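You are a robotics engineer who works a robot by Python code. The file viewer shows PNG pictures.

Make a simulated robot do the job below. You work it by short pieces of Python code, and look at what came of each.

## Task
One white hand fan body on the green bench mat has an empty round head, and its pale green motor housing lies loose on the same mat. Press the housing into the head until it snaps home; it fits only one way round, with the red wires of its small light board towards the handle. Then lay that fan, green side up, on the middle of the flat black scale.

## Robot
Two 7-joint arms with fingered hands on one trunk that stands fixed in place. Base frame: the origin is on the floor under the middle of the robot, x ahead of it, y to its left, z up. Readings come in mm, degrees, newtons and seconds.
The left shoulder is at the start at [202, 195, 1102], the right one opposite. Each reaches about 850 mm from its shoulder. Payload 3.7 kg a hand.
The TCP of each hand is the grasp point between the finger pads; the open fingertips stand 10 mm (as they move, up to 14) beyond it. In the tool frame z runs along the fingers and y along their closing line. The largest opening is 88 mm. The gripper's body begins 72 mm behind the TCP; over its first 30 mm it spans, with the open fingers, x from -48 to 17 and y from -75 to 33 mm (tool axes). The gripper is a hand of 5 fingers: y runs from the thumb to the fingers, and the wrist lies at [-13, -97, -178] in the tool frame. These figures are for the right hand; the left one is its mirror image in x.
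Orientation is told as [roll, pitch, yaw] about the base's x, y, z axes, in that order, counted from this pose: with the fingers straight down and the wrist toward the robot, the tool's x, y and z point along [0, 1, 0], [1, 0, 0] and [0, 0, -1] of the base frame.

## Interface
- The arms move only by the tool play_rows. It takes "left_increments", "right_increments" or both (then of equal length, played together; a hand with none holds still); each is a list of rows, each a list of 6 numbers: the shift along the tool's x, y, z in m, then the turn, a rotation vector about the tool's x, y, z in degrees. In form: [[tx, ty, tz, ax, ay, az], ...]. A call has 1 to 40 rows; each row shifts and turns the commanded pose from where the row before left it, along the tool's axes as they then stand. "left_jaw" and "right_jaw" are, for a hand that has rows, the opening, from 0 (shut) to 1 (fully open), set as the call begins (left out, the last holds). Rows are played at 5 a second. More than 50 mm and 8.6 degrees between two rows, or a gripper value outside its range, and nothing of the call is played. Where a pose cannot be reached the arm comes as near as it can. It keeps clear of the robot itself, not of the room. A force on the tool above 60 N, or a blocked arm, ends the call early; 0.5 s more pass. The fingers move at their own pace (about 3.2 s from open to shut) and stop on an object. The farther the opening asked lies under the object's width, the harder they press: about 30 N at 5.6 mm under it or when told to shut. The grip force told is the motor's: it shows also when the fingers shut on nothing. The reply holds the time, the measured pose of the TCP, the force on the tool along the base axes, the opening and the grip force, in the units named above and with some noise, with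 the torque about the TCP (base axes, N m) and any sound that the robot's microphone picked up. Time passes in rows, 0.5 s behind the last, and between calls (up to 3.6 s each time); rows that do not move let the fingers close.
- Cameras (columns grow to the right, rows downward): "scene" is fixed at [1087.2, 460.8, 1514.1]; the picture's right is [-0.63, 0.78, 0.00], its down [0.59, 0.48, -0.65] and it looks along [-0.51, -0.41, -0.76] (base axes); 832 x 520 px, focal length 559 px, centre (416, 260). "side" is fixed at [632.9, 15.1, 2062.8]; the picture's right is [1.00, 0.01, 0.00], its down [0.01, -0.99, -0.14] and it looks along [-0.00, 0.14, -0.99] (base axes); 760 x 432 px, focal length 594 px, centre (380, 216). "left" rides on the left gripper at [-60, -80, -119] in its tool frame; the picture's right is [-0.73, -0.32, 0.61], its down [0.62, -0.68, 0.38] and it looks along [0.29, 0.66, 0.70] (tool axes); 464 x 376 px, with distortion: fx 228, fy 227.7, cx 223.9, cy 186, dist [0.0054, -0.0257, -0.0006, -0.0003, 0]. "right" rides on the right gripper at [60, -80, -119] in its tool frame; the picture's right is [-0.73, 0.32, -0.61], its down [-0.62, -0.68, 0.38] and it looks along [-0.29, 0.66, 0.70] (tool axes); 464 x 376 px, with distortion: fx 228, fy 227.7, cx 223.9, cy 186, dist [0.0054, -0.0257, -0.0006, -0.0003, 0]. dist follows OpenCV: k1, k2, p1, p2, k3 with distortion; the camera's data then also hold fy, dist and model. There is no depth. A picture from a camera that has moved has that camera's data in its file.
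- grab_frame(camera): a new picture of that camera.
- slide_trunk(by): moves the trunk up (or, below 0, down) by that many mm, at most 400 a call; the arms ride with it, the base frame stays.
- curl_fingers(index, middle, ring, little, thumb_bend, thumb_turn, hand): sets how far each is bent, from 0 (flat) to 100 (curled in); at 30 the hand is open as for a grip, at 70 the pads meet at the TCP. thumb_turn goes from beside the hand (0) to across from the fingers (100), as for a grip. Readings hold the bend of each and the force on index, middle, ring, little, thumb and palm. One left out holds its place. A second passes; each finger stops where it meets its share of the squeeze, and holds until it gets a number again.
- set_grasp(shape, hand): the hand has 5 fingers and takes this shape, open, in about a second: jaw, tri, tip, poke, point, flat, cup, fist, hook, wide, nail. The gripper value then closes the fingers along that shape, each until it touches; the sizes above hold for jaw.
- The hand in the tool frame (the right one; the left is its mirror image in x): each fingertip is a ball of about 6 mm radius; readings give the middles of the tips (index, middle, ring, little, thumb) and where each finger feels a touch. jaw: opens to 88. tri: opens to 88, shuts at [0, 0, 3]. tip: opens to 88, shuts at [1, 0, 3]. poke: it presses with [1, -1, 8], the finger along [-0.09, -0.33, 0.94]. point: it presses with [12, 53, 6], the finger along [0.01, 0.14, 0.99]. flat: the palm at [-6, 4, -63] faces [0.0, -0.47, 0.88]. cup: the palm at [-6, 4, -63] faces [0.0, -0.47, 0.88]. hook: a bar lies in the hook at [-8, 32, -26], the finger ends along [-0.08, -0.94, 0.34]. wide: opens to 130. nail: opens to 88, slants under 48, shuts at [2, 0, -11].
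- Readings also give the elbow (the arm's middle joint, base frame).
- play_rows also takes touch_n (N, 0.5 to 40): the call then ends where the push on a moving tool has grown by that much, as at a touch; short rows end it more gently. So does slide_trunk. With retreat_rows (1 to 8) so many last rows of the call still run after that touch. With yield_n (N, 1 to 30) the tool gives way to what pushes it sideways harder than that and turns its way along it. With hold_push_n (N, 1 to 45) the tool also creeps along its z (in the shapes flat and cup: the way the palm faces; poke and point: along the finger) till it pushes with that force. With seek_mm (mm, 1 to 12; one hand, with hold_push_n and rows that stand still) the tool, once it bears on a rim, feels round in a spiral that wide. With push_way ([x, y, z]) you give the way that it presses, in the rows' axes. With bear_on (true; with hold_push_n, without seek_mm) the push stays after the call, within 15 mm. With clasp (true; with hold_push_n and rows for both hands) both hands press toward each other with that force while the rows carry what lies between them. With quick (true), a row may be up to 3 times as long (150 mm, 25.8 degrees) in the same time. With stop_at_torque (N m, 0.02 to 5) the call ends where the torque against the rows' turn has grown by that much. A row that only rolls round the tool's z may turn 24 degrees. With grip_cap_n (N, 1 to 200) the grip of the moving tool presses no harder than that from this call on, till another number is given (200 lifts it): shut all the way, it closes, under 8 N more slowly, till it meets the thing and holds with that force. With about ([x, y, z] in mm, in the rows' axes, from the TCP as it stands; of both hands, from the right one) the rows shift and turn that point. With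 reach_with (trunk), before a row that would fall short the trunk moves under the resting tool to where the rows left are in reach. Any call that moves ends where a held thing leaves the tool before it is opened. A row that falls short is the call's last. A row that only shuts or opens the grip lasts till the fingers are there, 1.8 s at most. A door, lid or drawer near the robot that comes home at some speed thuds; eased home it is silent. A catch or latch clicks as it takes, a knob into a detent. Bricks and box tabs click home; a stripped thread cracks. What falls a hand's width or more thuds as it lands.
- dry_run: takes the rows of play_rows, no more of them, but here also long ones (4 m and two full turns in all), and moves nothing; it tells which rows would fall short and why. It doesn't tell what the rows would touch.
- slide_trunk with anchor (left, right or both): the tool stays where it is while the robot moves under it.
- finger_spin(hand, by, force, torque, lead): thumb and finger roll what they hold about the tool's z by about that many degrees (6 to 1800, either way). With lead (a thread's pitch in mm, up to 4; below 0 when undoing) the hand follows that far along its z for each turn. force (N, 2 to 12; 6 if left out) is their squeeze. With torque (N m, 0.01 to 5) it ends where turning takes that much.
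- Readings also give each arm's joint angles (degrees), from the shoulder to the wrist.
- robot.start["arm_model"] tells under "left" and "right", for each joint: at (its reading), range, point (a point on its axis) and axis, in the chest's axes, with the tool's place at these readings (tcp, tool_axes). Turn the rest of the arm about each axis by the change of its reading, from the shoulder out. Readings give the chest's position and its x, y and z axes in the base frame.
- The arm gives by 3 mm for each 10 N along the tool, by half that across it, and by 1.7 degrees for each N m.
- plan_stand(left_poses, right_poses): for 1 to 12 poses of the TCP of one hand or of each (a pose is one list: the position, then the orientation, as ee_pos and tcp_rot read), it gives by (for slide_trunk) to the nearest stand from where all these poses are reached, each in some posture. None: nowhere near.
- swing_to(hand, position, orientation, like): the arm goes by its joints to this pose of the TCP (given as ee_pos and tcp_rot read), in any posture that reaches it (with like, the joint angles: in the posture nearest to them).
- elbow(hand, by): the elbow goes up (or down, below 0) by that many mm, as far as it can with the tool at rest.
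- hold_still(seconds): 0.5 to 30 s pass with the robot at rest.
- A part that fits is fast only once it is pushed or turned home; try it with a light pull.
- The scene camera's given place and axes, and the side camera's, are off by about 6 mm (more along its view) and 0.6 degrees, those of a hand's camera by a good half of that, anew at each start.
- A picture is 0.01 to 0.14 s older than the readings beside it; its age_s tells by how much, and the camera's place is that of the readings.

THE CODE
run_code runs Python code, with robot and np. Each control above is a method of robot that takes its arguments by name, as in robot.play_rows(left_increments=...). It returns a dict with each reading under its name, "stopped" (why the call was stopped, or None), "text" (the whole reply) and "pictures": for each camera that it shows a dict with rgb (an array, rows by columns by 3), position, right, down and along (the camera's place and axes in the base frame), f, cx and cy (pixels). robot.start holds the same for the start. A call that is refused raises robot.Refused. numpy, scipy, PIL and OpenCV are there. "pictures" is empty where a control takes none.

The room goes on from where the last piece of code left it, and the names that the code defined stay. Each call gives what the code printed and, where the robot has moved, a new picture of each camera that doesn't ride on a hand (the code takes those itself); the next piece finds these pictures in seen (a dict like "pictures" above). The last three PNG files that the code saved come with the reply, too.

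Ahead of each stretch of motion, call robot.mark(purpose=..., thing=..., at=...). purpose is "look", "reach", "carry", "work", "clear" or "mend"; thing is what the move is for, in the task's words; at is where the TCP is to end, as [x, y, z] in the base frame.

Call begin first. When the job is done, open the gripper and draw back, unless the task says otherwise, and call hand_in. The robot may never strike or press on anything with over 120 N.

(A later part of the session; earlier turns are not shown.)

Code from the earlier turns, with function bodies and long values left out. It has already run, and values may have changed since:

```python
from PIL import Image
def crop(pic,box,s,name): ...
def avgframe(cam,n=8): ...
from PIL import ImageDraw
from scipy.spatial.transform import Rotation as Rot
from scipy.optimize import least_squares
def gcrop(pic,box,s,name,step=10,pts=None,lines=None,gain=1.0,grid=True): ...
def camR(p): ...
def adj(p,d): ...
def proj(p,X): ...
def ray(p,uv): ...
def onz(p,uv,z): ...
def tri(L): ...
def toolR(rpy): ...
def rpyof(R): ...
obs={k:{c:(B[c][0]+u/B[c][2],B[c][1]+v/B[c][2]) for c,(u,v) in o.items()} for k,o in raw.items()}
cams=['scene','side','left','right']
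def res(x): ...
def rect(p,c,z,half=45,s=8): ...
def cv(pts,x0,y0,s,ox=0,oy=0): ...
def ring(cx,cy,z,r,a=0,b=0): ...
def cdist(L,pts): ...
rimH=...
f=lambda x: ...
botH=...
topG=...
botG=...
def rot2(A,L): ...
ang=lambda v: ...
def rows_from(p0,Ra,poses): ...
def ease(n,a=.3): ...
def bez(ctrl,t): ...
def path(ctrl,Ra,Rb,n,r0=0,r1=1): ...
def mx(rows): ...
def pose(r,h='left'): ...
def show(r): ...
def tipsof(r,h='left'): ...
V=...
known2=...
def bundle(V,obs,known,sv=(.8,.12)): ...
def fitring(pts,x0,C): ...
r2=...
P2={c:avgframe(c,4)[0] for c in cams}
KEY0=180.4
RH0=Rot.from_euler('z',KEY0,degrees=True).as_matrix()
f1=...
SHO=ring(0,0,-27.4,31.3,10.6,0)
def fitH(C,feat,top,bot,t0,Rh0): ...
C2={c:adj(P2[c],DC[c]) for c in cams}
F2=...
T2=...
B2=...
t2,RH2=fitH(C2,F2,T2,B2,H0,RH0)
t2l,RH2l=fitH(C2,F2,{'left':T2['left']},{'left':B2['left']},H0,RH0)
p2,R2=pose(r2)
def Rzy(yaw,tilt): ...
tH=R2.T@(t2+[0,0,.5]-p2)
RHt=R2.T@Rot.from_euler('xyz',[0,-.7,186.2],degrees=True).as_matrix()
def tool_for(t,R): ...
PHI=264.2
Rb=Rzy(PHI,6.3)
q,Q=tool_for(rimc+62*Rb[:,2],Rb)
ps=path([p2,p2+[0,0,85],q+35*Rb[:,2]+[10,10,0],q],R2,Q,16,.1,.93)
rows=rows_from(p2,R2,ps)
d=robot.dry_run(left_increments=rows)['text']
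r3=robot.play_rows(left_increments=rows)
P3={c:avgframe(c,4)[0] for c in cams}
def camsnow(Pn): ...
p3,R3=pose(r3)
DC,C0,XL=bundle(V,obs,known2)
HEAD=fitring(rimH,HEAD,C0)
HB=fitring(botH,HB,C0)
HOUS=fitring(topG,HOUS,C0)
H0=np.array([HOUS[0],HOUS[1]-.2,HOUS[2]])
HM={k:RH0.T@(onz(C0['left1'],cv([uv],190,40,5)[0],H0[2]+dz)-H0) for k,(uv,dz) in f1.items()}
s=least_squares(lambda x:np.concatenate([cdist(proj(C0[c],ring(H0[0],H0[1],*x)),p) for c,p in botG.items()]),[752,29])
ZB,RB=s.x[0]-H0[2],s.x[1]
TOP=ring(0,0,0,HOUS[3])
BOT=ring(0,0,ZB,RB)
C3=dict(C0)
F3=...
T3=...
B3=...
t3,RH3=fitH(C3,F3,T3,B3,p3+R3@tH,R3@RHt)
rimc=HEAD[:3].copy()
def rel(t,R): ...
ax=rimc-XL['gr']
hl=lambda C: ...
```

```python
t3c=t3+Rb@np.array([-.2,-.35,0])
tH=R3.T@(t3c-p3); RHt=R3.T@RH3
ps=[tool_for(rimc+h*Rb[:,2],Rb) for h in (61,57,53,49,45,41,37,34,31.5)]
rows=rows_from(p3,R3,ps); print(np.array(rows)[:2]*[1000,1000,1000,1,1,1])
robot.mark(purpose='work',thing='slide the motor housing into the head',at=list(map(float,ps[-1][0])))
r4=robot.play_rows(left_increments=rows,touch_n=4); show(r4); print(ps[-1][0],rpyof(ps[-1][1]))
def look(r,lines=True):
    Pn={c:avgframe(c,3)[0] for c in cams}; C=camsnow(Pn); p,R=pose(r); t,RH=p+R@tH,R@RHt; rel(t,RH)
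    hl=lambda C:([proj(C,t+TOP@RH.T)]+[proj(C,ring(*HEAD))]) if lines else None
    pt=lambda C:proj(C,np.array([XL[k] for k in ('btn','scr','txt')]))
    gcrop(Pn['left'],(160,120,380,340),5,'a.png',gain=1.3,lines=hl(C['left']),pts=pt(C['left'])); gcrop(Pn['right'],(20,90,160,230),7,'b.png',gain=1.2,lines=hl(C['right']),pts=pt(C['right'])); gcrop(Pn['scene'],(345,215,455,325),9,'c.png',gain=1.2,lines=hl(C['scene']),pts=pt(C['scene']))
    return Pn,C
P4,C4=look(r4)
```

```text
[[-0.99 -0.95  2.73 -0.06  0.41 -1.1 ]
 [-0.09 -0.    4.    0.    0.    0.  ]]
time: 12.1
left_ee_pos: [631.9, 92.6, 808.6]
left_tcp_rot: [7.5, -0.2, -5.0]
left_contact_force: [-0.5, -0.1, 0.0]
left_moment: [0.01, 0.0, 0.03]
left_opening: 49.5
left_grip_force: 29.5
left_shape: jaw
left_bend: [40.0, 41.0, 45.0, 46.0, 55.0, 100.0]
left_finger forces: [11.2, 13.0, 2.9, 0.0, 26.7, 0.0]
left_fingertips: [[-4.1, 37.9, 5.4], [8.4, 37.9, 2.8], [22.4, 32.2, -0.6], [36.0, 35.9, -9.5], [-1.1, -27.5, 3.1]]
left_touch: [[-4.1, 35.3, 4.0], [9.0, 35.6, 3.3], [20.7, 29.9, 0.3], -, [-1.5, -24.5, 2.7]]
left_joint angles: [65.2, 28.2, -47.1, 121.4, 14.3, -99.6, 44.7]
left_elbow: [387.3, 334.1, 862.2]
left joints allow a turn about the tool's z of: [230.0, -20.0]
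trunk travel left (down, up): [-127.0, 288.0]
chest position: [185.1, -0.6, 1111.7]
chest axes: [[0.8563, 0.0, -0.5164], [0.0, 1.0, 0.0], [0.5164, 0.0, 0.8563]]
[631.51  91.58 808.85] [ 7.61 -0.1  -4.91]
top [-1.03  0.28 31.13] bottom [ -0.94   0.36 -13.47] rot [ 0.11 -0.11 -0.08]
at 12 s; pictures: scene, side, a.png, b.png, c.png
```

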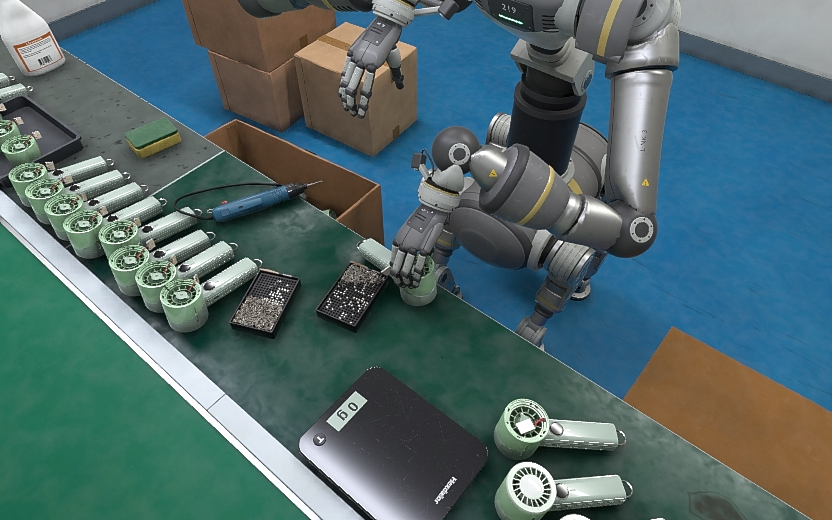

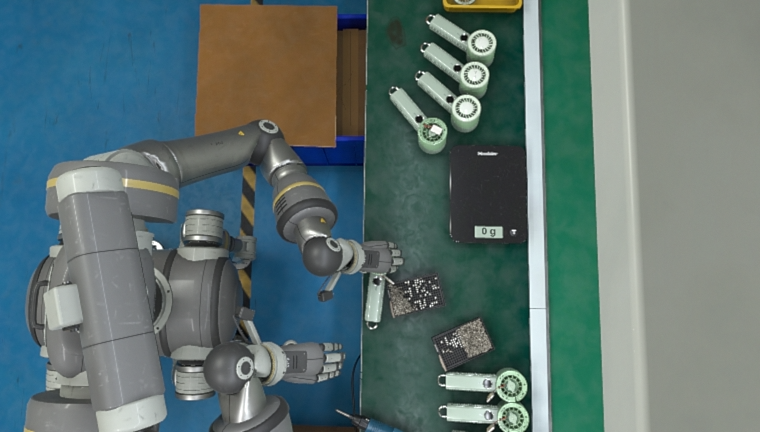

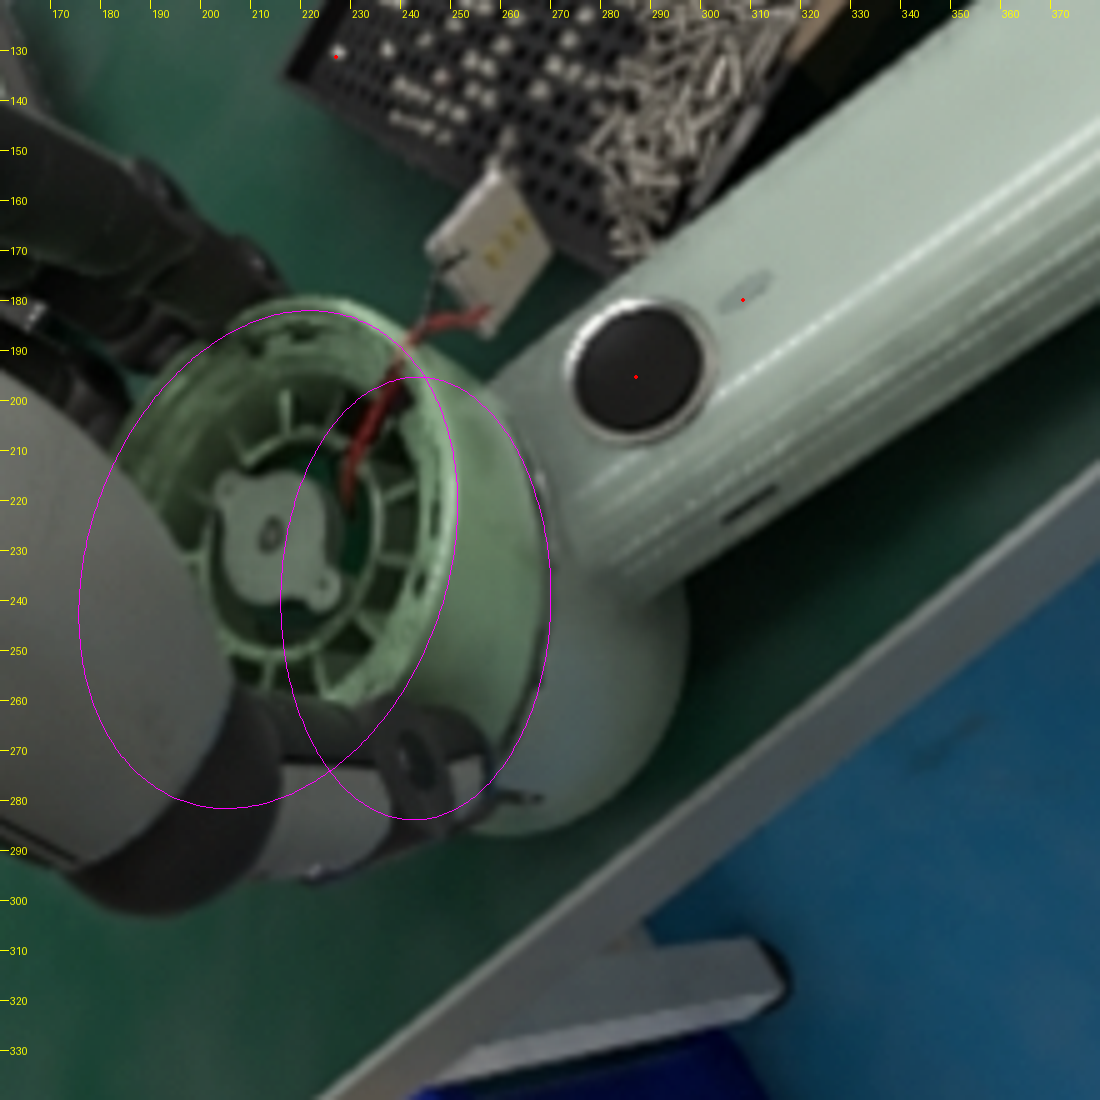

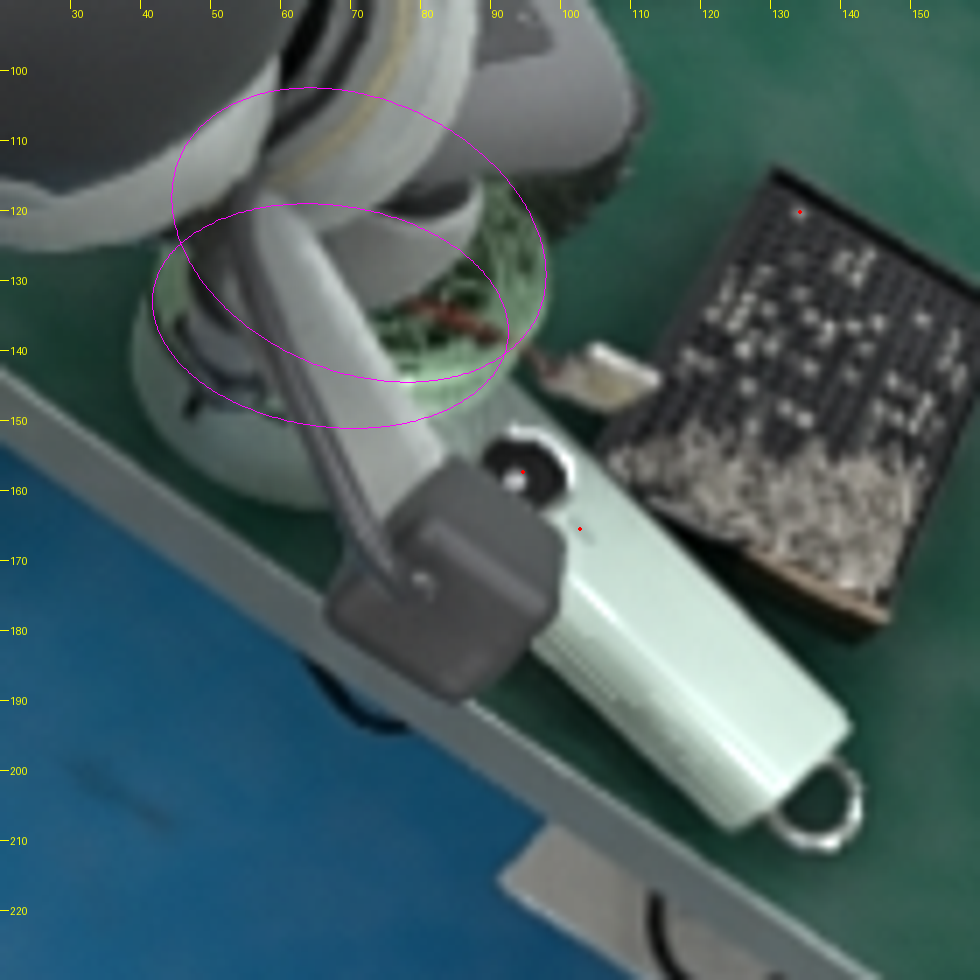

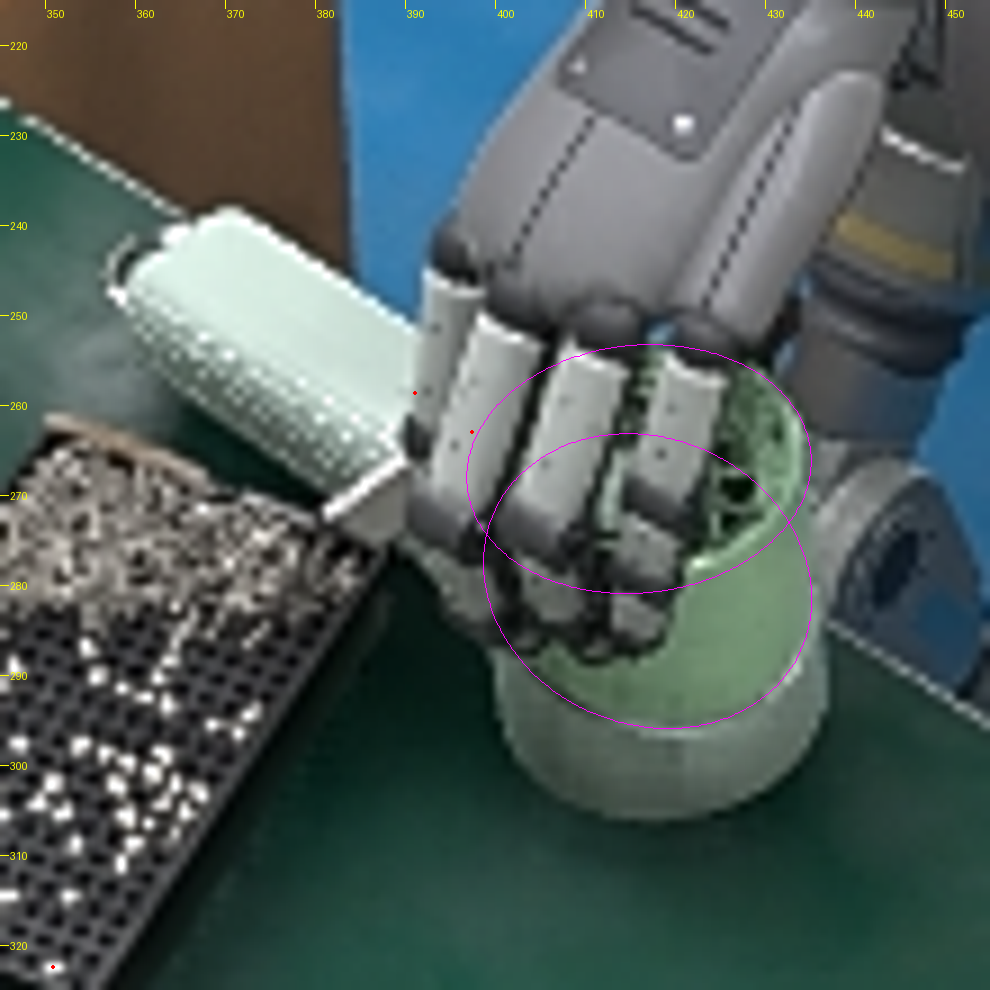

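```python
p4,R4=pose(r4)
piv=rimc+Rb@np.array([30,0,-33.5]); print(piv)
ps=[]
for u in (.2,.5,.8,1):
    W=Rot.from_rotvec(np.radians(-6.3*u)*Rb[:,1]).as_matrix()
    ps.append((piv+W@(p4+u*Rb@np.array([.4,0,-2.])-piv),W@R4))
qf,Qf=ps[-1]
for dz in (1.5,3,4.5,6,7.5,9): ps.append((qf-[0,0,dz],Qf))
print(qf,rpyof(Qf))
robot.mark(purpose='work',thing='press the motor housing home in the head',at=list(map(float,qf-[0,0,2])))
r5=robot.play_rows(left_increments=rows_from(p4,R4,ps),touch_n=25); show(r5)
P5,C5=look(r5,False)
p5,R5=pose(r5); print('top',p5+R5@tH)
```

```text
[634.38  74.22 750.48]
[632.49  98.44 804.27] [ 1.2  -0.11 -4.98]
time: 14.4
left_ee_pos: [631.8, 97.7, 799.8]
left_tcp_rot: [1.1, -0.4, -4.9]
left_contact_force: [-0.7, 2.6, 10.9]
left_moment: [0.01, 0.11, 0.03]
left_opening: 49.3
left_grip_force: 28.3
left_shape: jaw
left_bend: [41.0, 41.0, 46.0, 46.0, 56.0, 100.0]
left_finger forces: [10.1, 13.0, 3.7, 0.0, 26.5, 0.1]
left_fingertips: [[-5.3, 37.4, 4.7], [8.4, 37.9, 2.8], [22.4, 32.2, -0.6], [36.0, 35.9, -9.5], [1.5, -28.7, 2.7]]
left_touch: [[-3.6, 33.3, 4.3], [9.0, 33.7, 3.2], [21.2, 29.0, 0.3], -, [0.5, -25.7, 2.6]]
left_joint angles: [62.1, 31.2, -43.4, 121.9, 18.7, -92.9, 46.4]
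left_elbow: [374.0, 349.4, 858.8]
left joints allow a turn about the tool's z of: [230.0, -30.0]
trunk travel left (down, up): [-127.0, 288.0]
chest position: [184.8, -0.5, 1111.3]
chest axes: [[0.8558, 0.0, -0.5173], [0.0, 1.0, -0.0001], [0.5173, 0.0001, 0.8558]]
heard: snap
top [-6.05 -0.39 21.05] bottom [ -1.    -0.08 -23.26] rot [ 0.4  -6.5   0.03]
top [637.01 103.95 808.66]
at 14 s; pictures: scene, side, a.png, b.png, c.png
```

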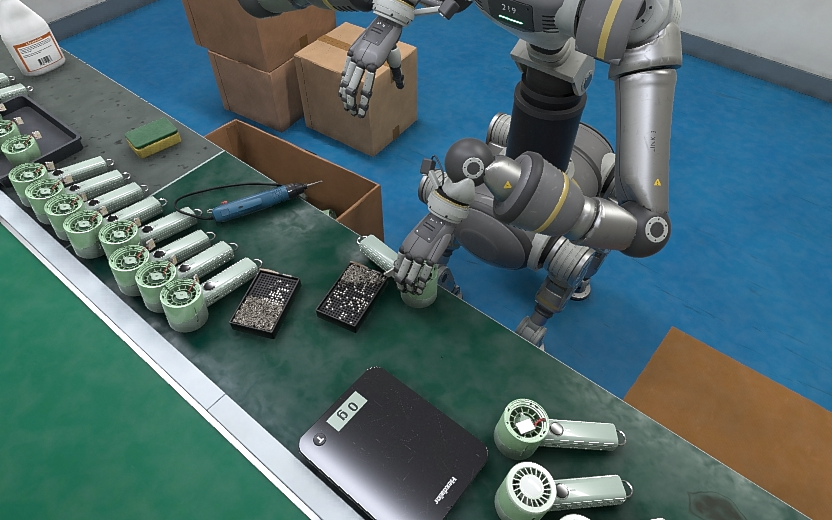

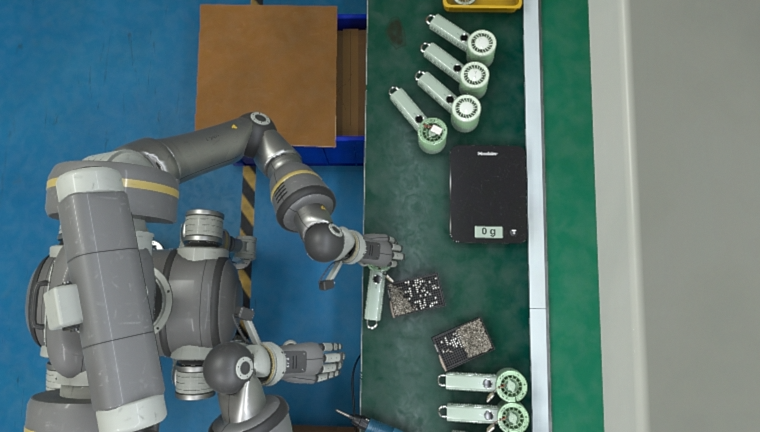

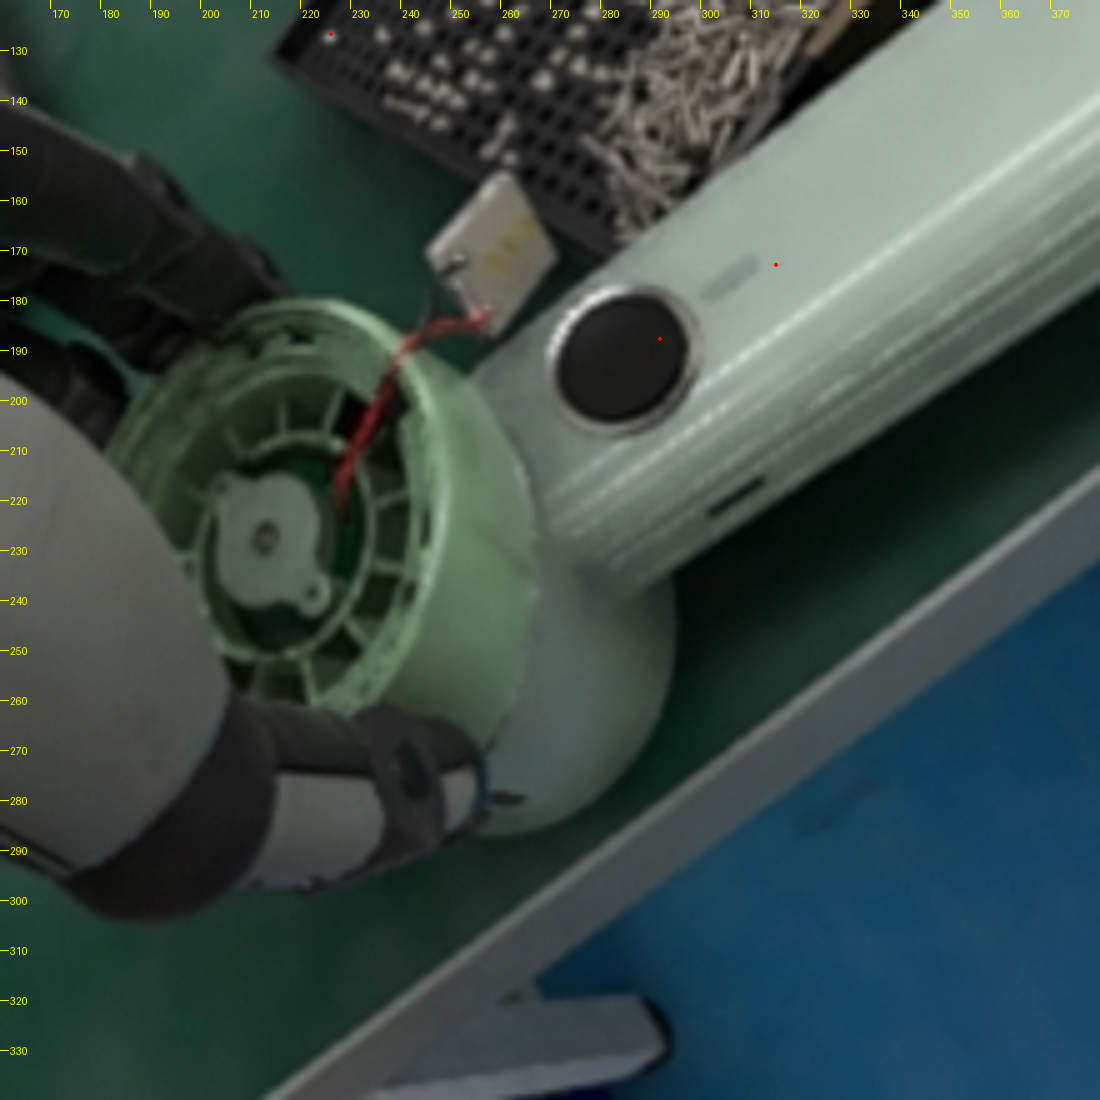

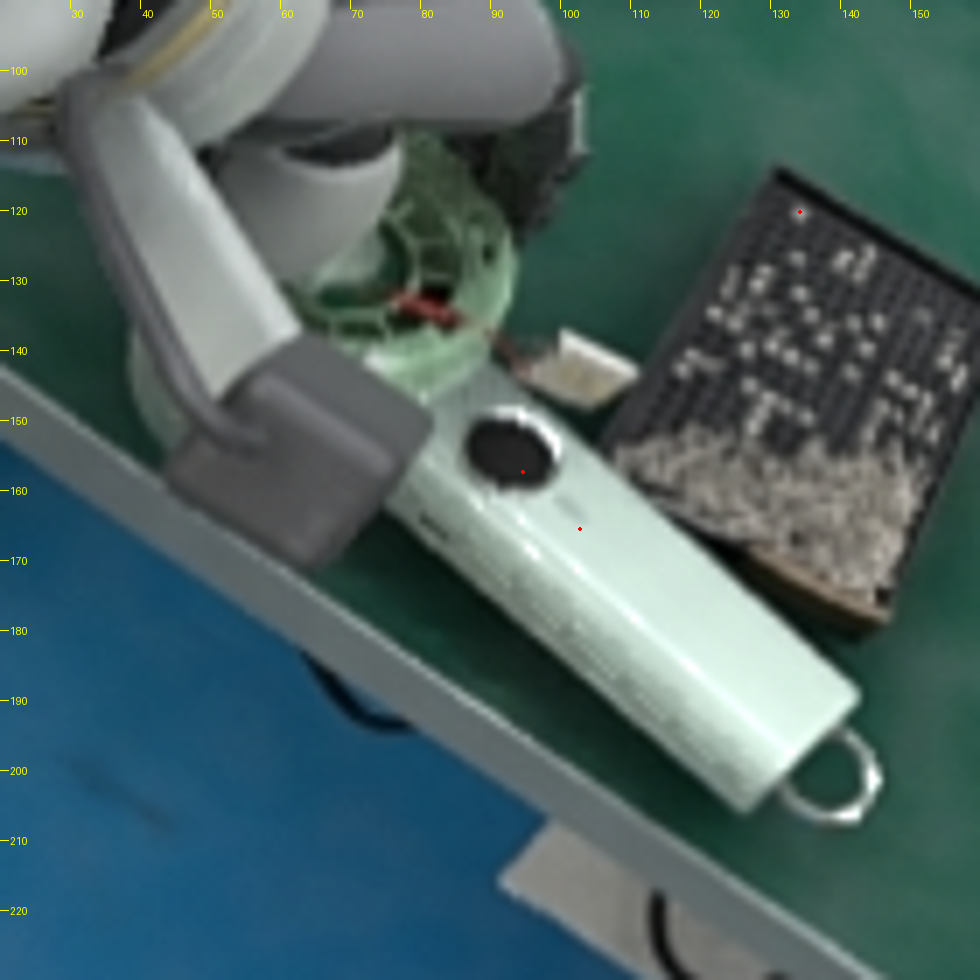

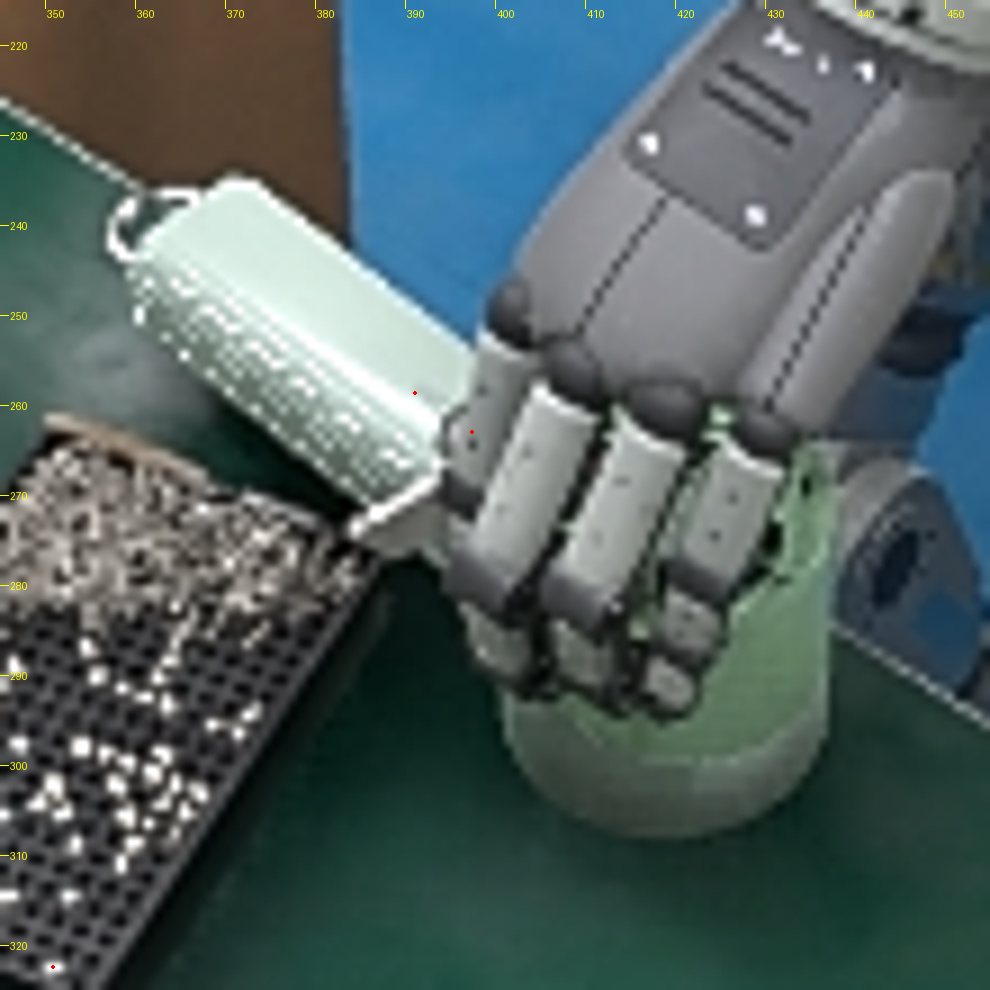

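```python
q=p5+[2,1,20]
robot.mark(purpose='carry',thing='assembled fan, lifted by its housing as a light pull check',at=list(map(float,q)))
r6=robot.play_rows(left_increments=rows_from(p5,R5,path([p5,p5+[0,0,14],q+[0,0,3]],R5,R5,5))); show(r6)
P6,C6=look(r6,False)
p6,R6=pose(r6); print('top',p6+R6@tH)
for uv in [(450,146),(526,146),(526.5,243.3),(449.5,242.3)]: print(onz(C0['side'],uv,768.7))
im=Image.fromarray(np.hstack([rect(C0['side'],(876,250),768.7,130,3),rect(C0['scene'],(876,250),768.7,130,3)])); d=ImageDraw.Draw(im)
for o in (0,780): d.line([(o+390,0),(o+390,780)],fill='yellow'); d.line([(o,390),(o+780,390)],fill='yellow')
im.save('c.png')
```

```text
time: 15.7
left_ee_pos: [633.1, 98.3, 818.7]
left_tcp_rot: [1.3, -0.2, -5.0]
left_contact_force: [0.0, -0.6, -0.8]
left_moment: [0.05, -0.01, 0.01]
left_opening: 49.4
left_grip_force: 28.8
left_shape: jaw
left_bend: [41.0, 41.0, 46.0, 46.0, 55.0, 100.0]
left_finger forces: [10.2, 12.7, 2.9, 0.1, 25.8, 0.0]
left_fingertips: [[-5.3, 37.4, 4.7], [8.5, 37.5, 3.1], [22.4, 32.2, -0.6], [36.0, 35.9, -9.5], [0.3, -29.0, 2.4]]
left_touch: [[-3.6, 34.3, 4.5], [9.1, 33.9, 2.4], [21.1, 30.6, -1.2], -, [1.0, -26.6, 2.1]]
left_joint angles: [64.0, 30.7, -42.4, 122.9, 20.4, -95.9, 45.8]
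left_elbow: [383.5, 343.5, 864.7]
left joints allow a turn about the tool's z of: [230.0, -30.0]
trunk travel left (down, up): [-127.0, 288.0]
chest position: [185.3, -0.9, 1111.3]
chest axes: [[0.8549, 0.0, -0.5187], [0.0, 1.0, 0.0001], [0.5187, 0.0, 0.8549]]
top [-8.81  0.89 39.77] bottom [-3.91  1.04 -4.56] rot [ 0.2  -6.31 -0.08]
top [638.35 104.51 827.57]
[791.76 357.26 768.7 ]
[962.43 359.64 768.7 ]
[958.84 140.46 768.7 ]
[789.89 140.43 768.7 ]
at 16 s; pictures: scene, side, a.png, b.png, c.png
```

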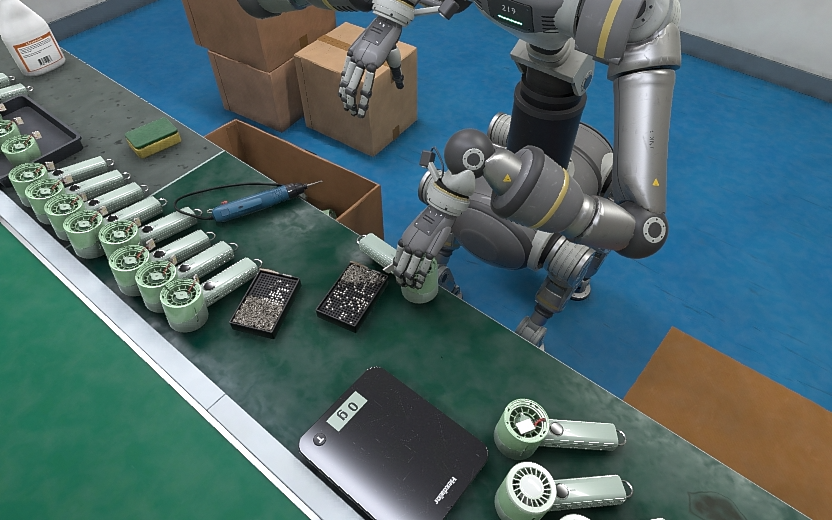

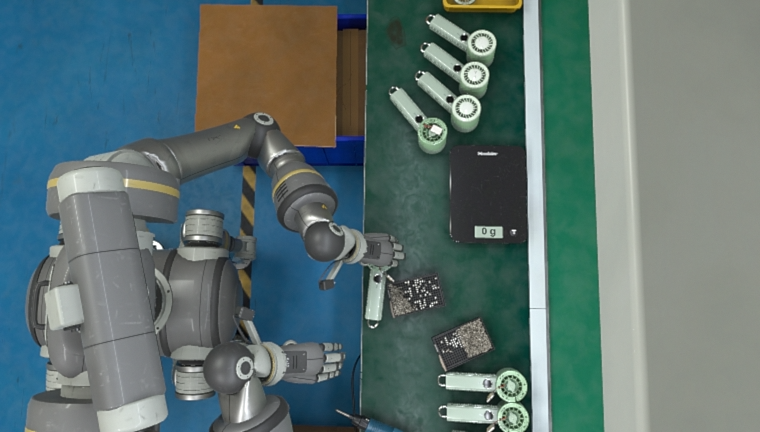

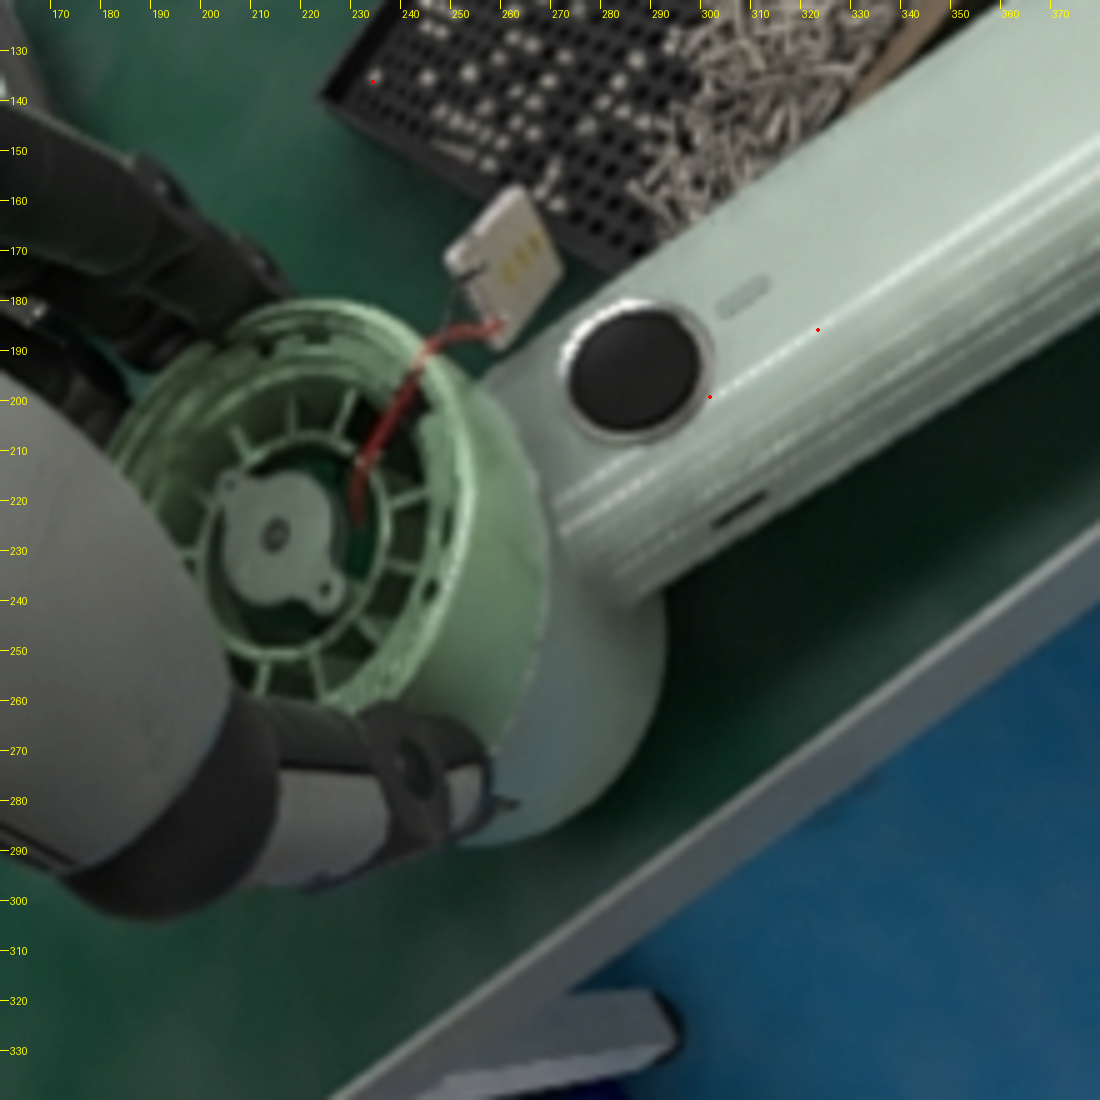

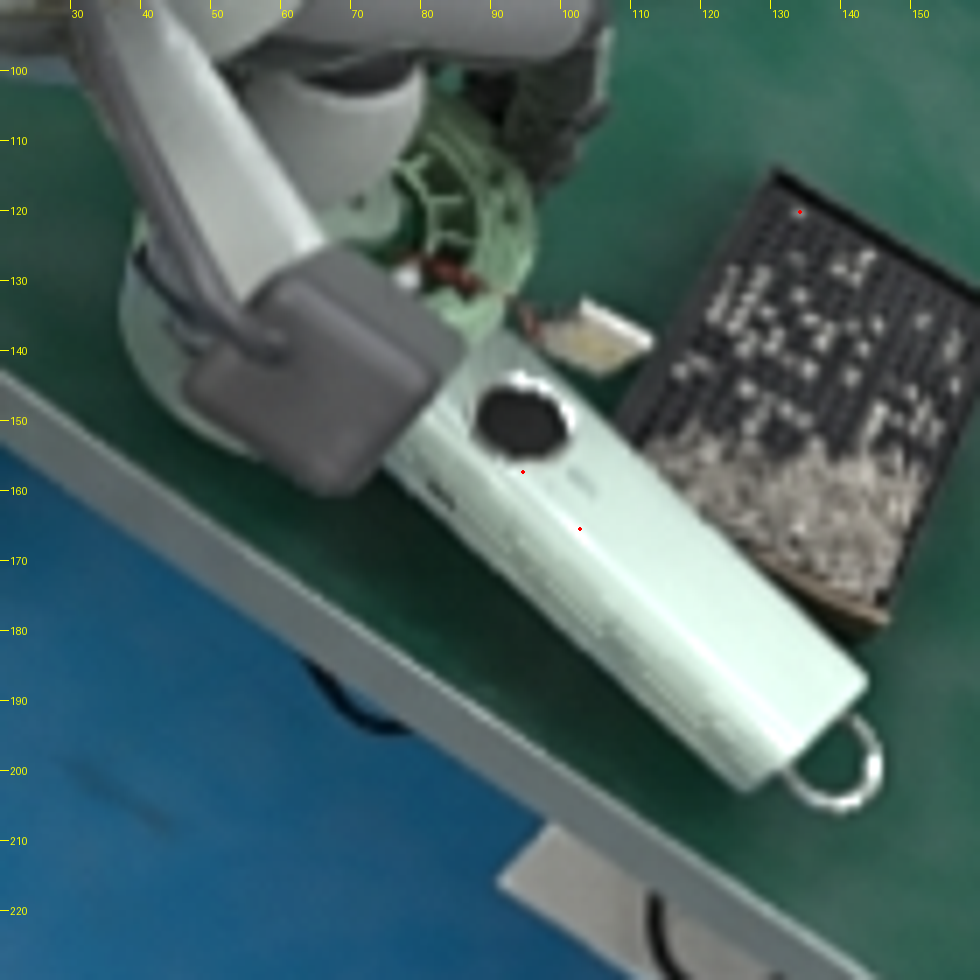

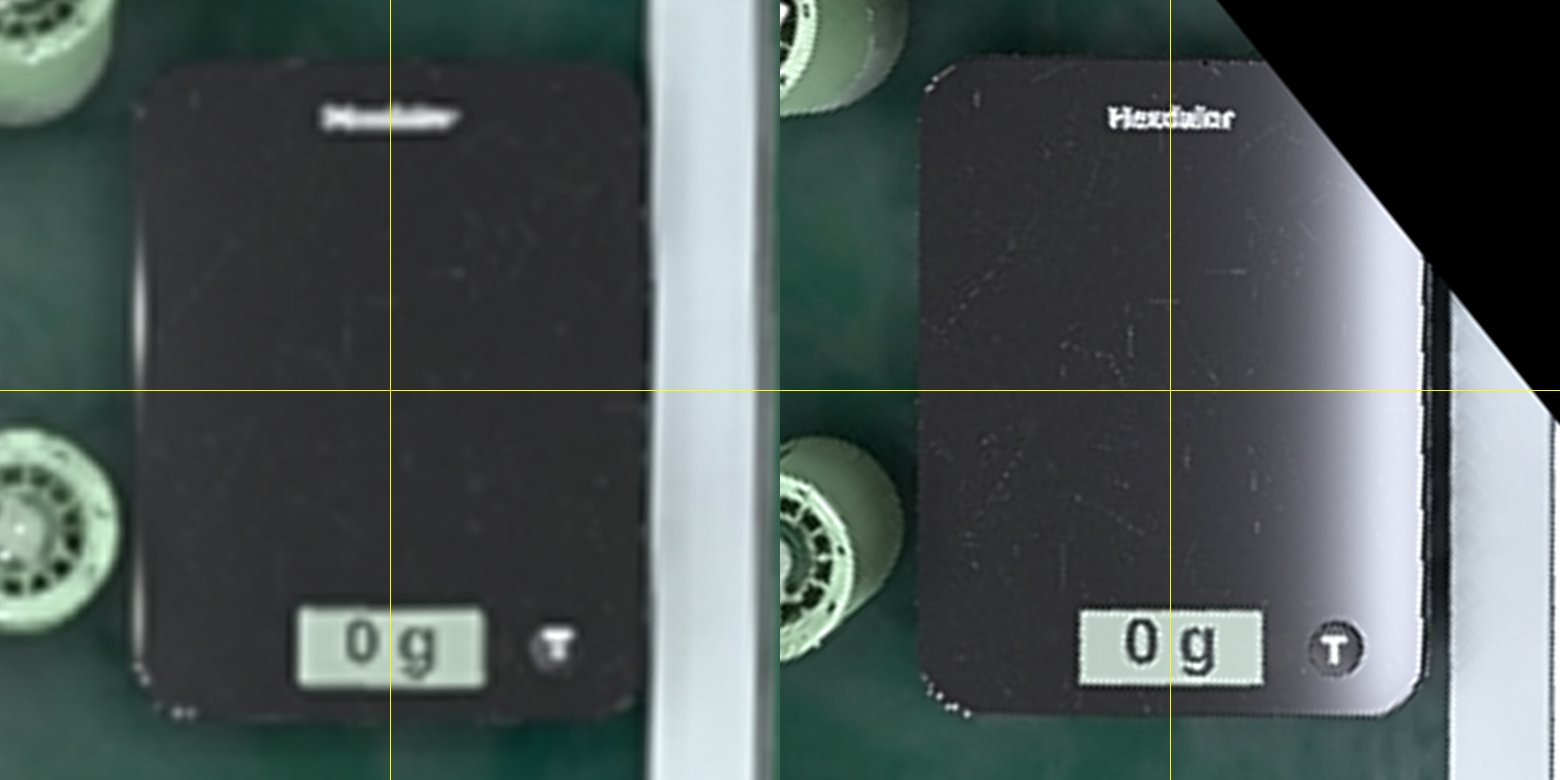

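```python
def Fl(**k): return {'left':{a:cv([uv],160,120,5)[0] for a,uv in k.items()}}
top_seated=rimc+27.4*Rb[:,2]
for k in ('btn','txt','slot'): HM[k]=Rb.T@(XL[k]-top_seated)
F6=Fl(hub=(276,536),eA=(230,484),eB=(326,590),h132=(429,590),s147=(448,524),s232=(318,337),btn=(636,370),txt=(743,298),slot=(740,511))
F6['right']={k:cv([uv],20,90,7)[0] for k,uv in dict(btn=(522,423),txt=(583,483),slot=(440,493),hub=(358,202)).items()}
t6,RH6=fitH(C6,F6,{},{},p6+R6@tH,R6@RHt); print(t6,Rot.from_matrix(RH6).as_euler('ZYX',degrees=True))
tH=R6.T@(t6-p6); RHt=R6.T@RH6
SC=np.array([876.3,250.5,768.7]); PH2=248; Rs=Rzy(PH2,6.3); u=Rzy(PH2,0)[:,0]
piv2=SC-(41-30)*u
topS=piv2+Rs@np.array([-30,0,33.5+27.4])
qS,QS=tool_for(topS,Rs); print(topS,qS,rpyof(QS))
qh=qS+[0,0,16]
ps=path([p6,p6+[10,15,60],qh+[-25,-20,35],qh],R6,QS,15,.1,.95)
for a,A_ in ps: print((a+A_@(tH+RHt@np.array([135,0,-49.5]))).round(0),end=' ')
rows=rows_from(p6,R6,ps); d=robot.dry_run(left_increments=rows_from(p6,R6,ps+[(qS-[0,0,5],QS)]))['text']; print(mx(rows),d)
assert 'every row' in d and 2<Rot.from_matrix(RH6).as_euler('ZYX',degrees=True)[1]<9
robot.mark(purpose='carry',thing='assembled fan to the middle of the flat black scale',at=list(map(float,qS)))
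r7=robot.play_rows(left_increments=rows); show(r7)
P7={c:avgframe(c,3)[0] for c in cams}; C7=camsnow(P7); p7,R7=pose(r7)
gcrop(P7['left'],(160,120,380,340),5,'a.png',gain=1.1); gcrop(P7['right'],(30,0,170,100),7,'b.png',gain=1.2); gcrop(P7['scene'],(290,350,500,520),5,'c.png',gain=1.2)
```

```text
res [ 0.1 -0.3  0.5  0.1 -0.  -0.1  0.2 -0.2  0.2  0.4 -0.5  0.  -0.5  0.2  0.5 -0.1  0.1  0.7  0.7 -0.4  0.5 -0.5  0.2 -0.1  0.1 -0.7]
[638.63 102.05 827.82] [-96.38   3.78  -0.74]
[889.09 282.15 832.52] [883.01 280.37 823.16] [  3.8   -1.   -20.71]
[625. -27. 774.] [631. -21. 785.] [645. -10. 795.] [661.   6. 803.] [680.  22. 808.] [699.  39. 811.] [718.  56. 813.] [738.  73. 813.] [757.  90. 812.] [777. 107. 810.] [796. 124. 806.] [814. 140. 801.] [828. 153. 794.] [838. 161. 788.] [841. 163. 785.] (15, np.float64(27.812632432180926), np.float64(1.5911548415984178)) every row is in reach
left fingertips at the last pose, as now bent (base frame): [[916.0, 264.0, 812.0], [921.0, 277.0, 814.0], [922.0, 292.0, 818.0], [928.0, 303.0, 829.0], [856.0, 292.0, 813.0]]
time: 19.3
left_ee_pos: [884.2, 281.7, 836.8]
left_tcp_rot: [3.4, -0.8, -20.3]
left_contact_force: [0.3, 0.3, -1.6]
left_moment: [0.03, -0.04, 0.01]
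left_opening: 49.4
left_grip_force: 29.2
left_shape: jaw
left_bend: [41.0, 42.0, 46.0, 46.0, 55.0, 100.0]
left_finger forces: [10.7, 12.7, 2.2, 0.1, 25.5, 0.0]
left_fingertips: [[-5.3, 37.4, 4.7], [8.5, 37.5, 3.1], [22.4, 32.2, -0.6], [36.0, 35.9, -9.5], [0.3, -29.0, 2.4]]
left_touch: [[-5.2, 33.4, 3.8], [8.9, 33.7, 3.4], [21.0, 29.3, 0.6], -, [-0.3, -26.0, 1.6]]
left_joint angles: [93.0, 25.9, -33.9, 48.7, 49.9, -63.3, -17.4]
left_elbow: [483.5, 325.7, 979.7]
left joints allow a turn about the tool's z of: [20.0, -90.0]
trunk travel left (down, up): [-127.0, 288.0]
chest position: [185.1, 0.0, 1112.7]
chest axes: [[0.8562, 0.0, -0.5167], [0.0, 1.0, 0.0], [0.5167, 0.0, 0.8562]]
at 19 s; pictures: scene, side, a.png, b.png, c.png
```

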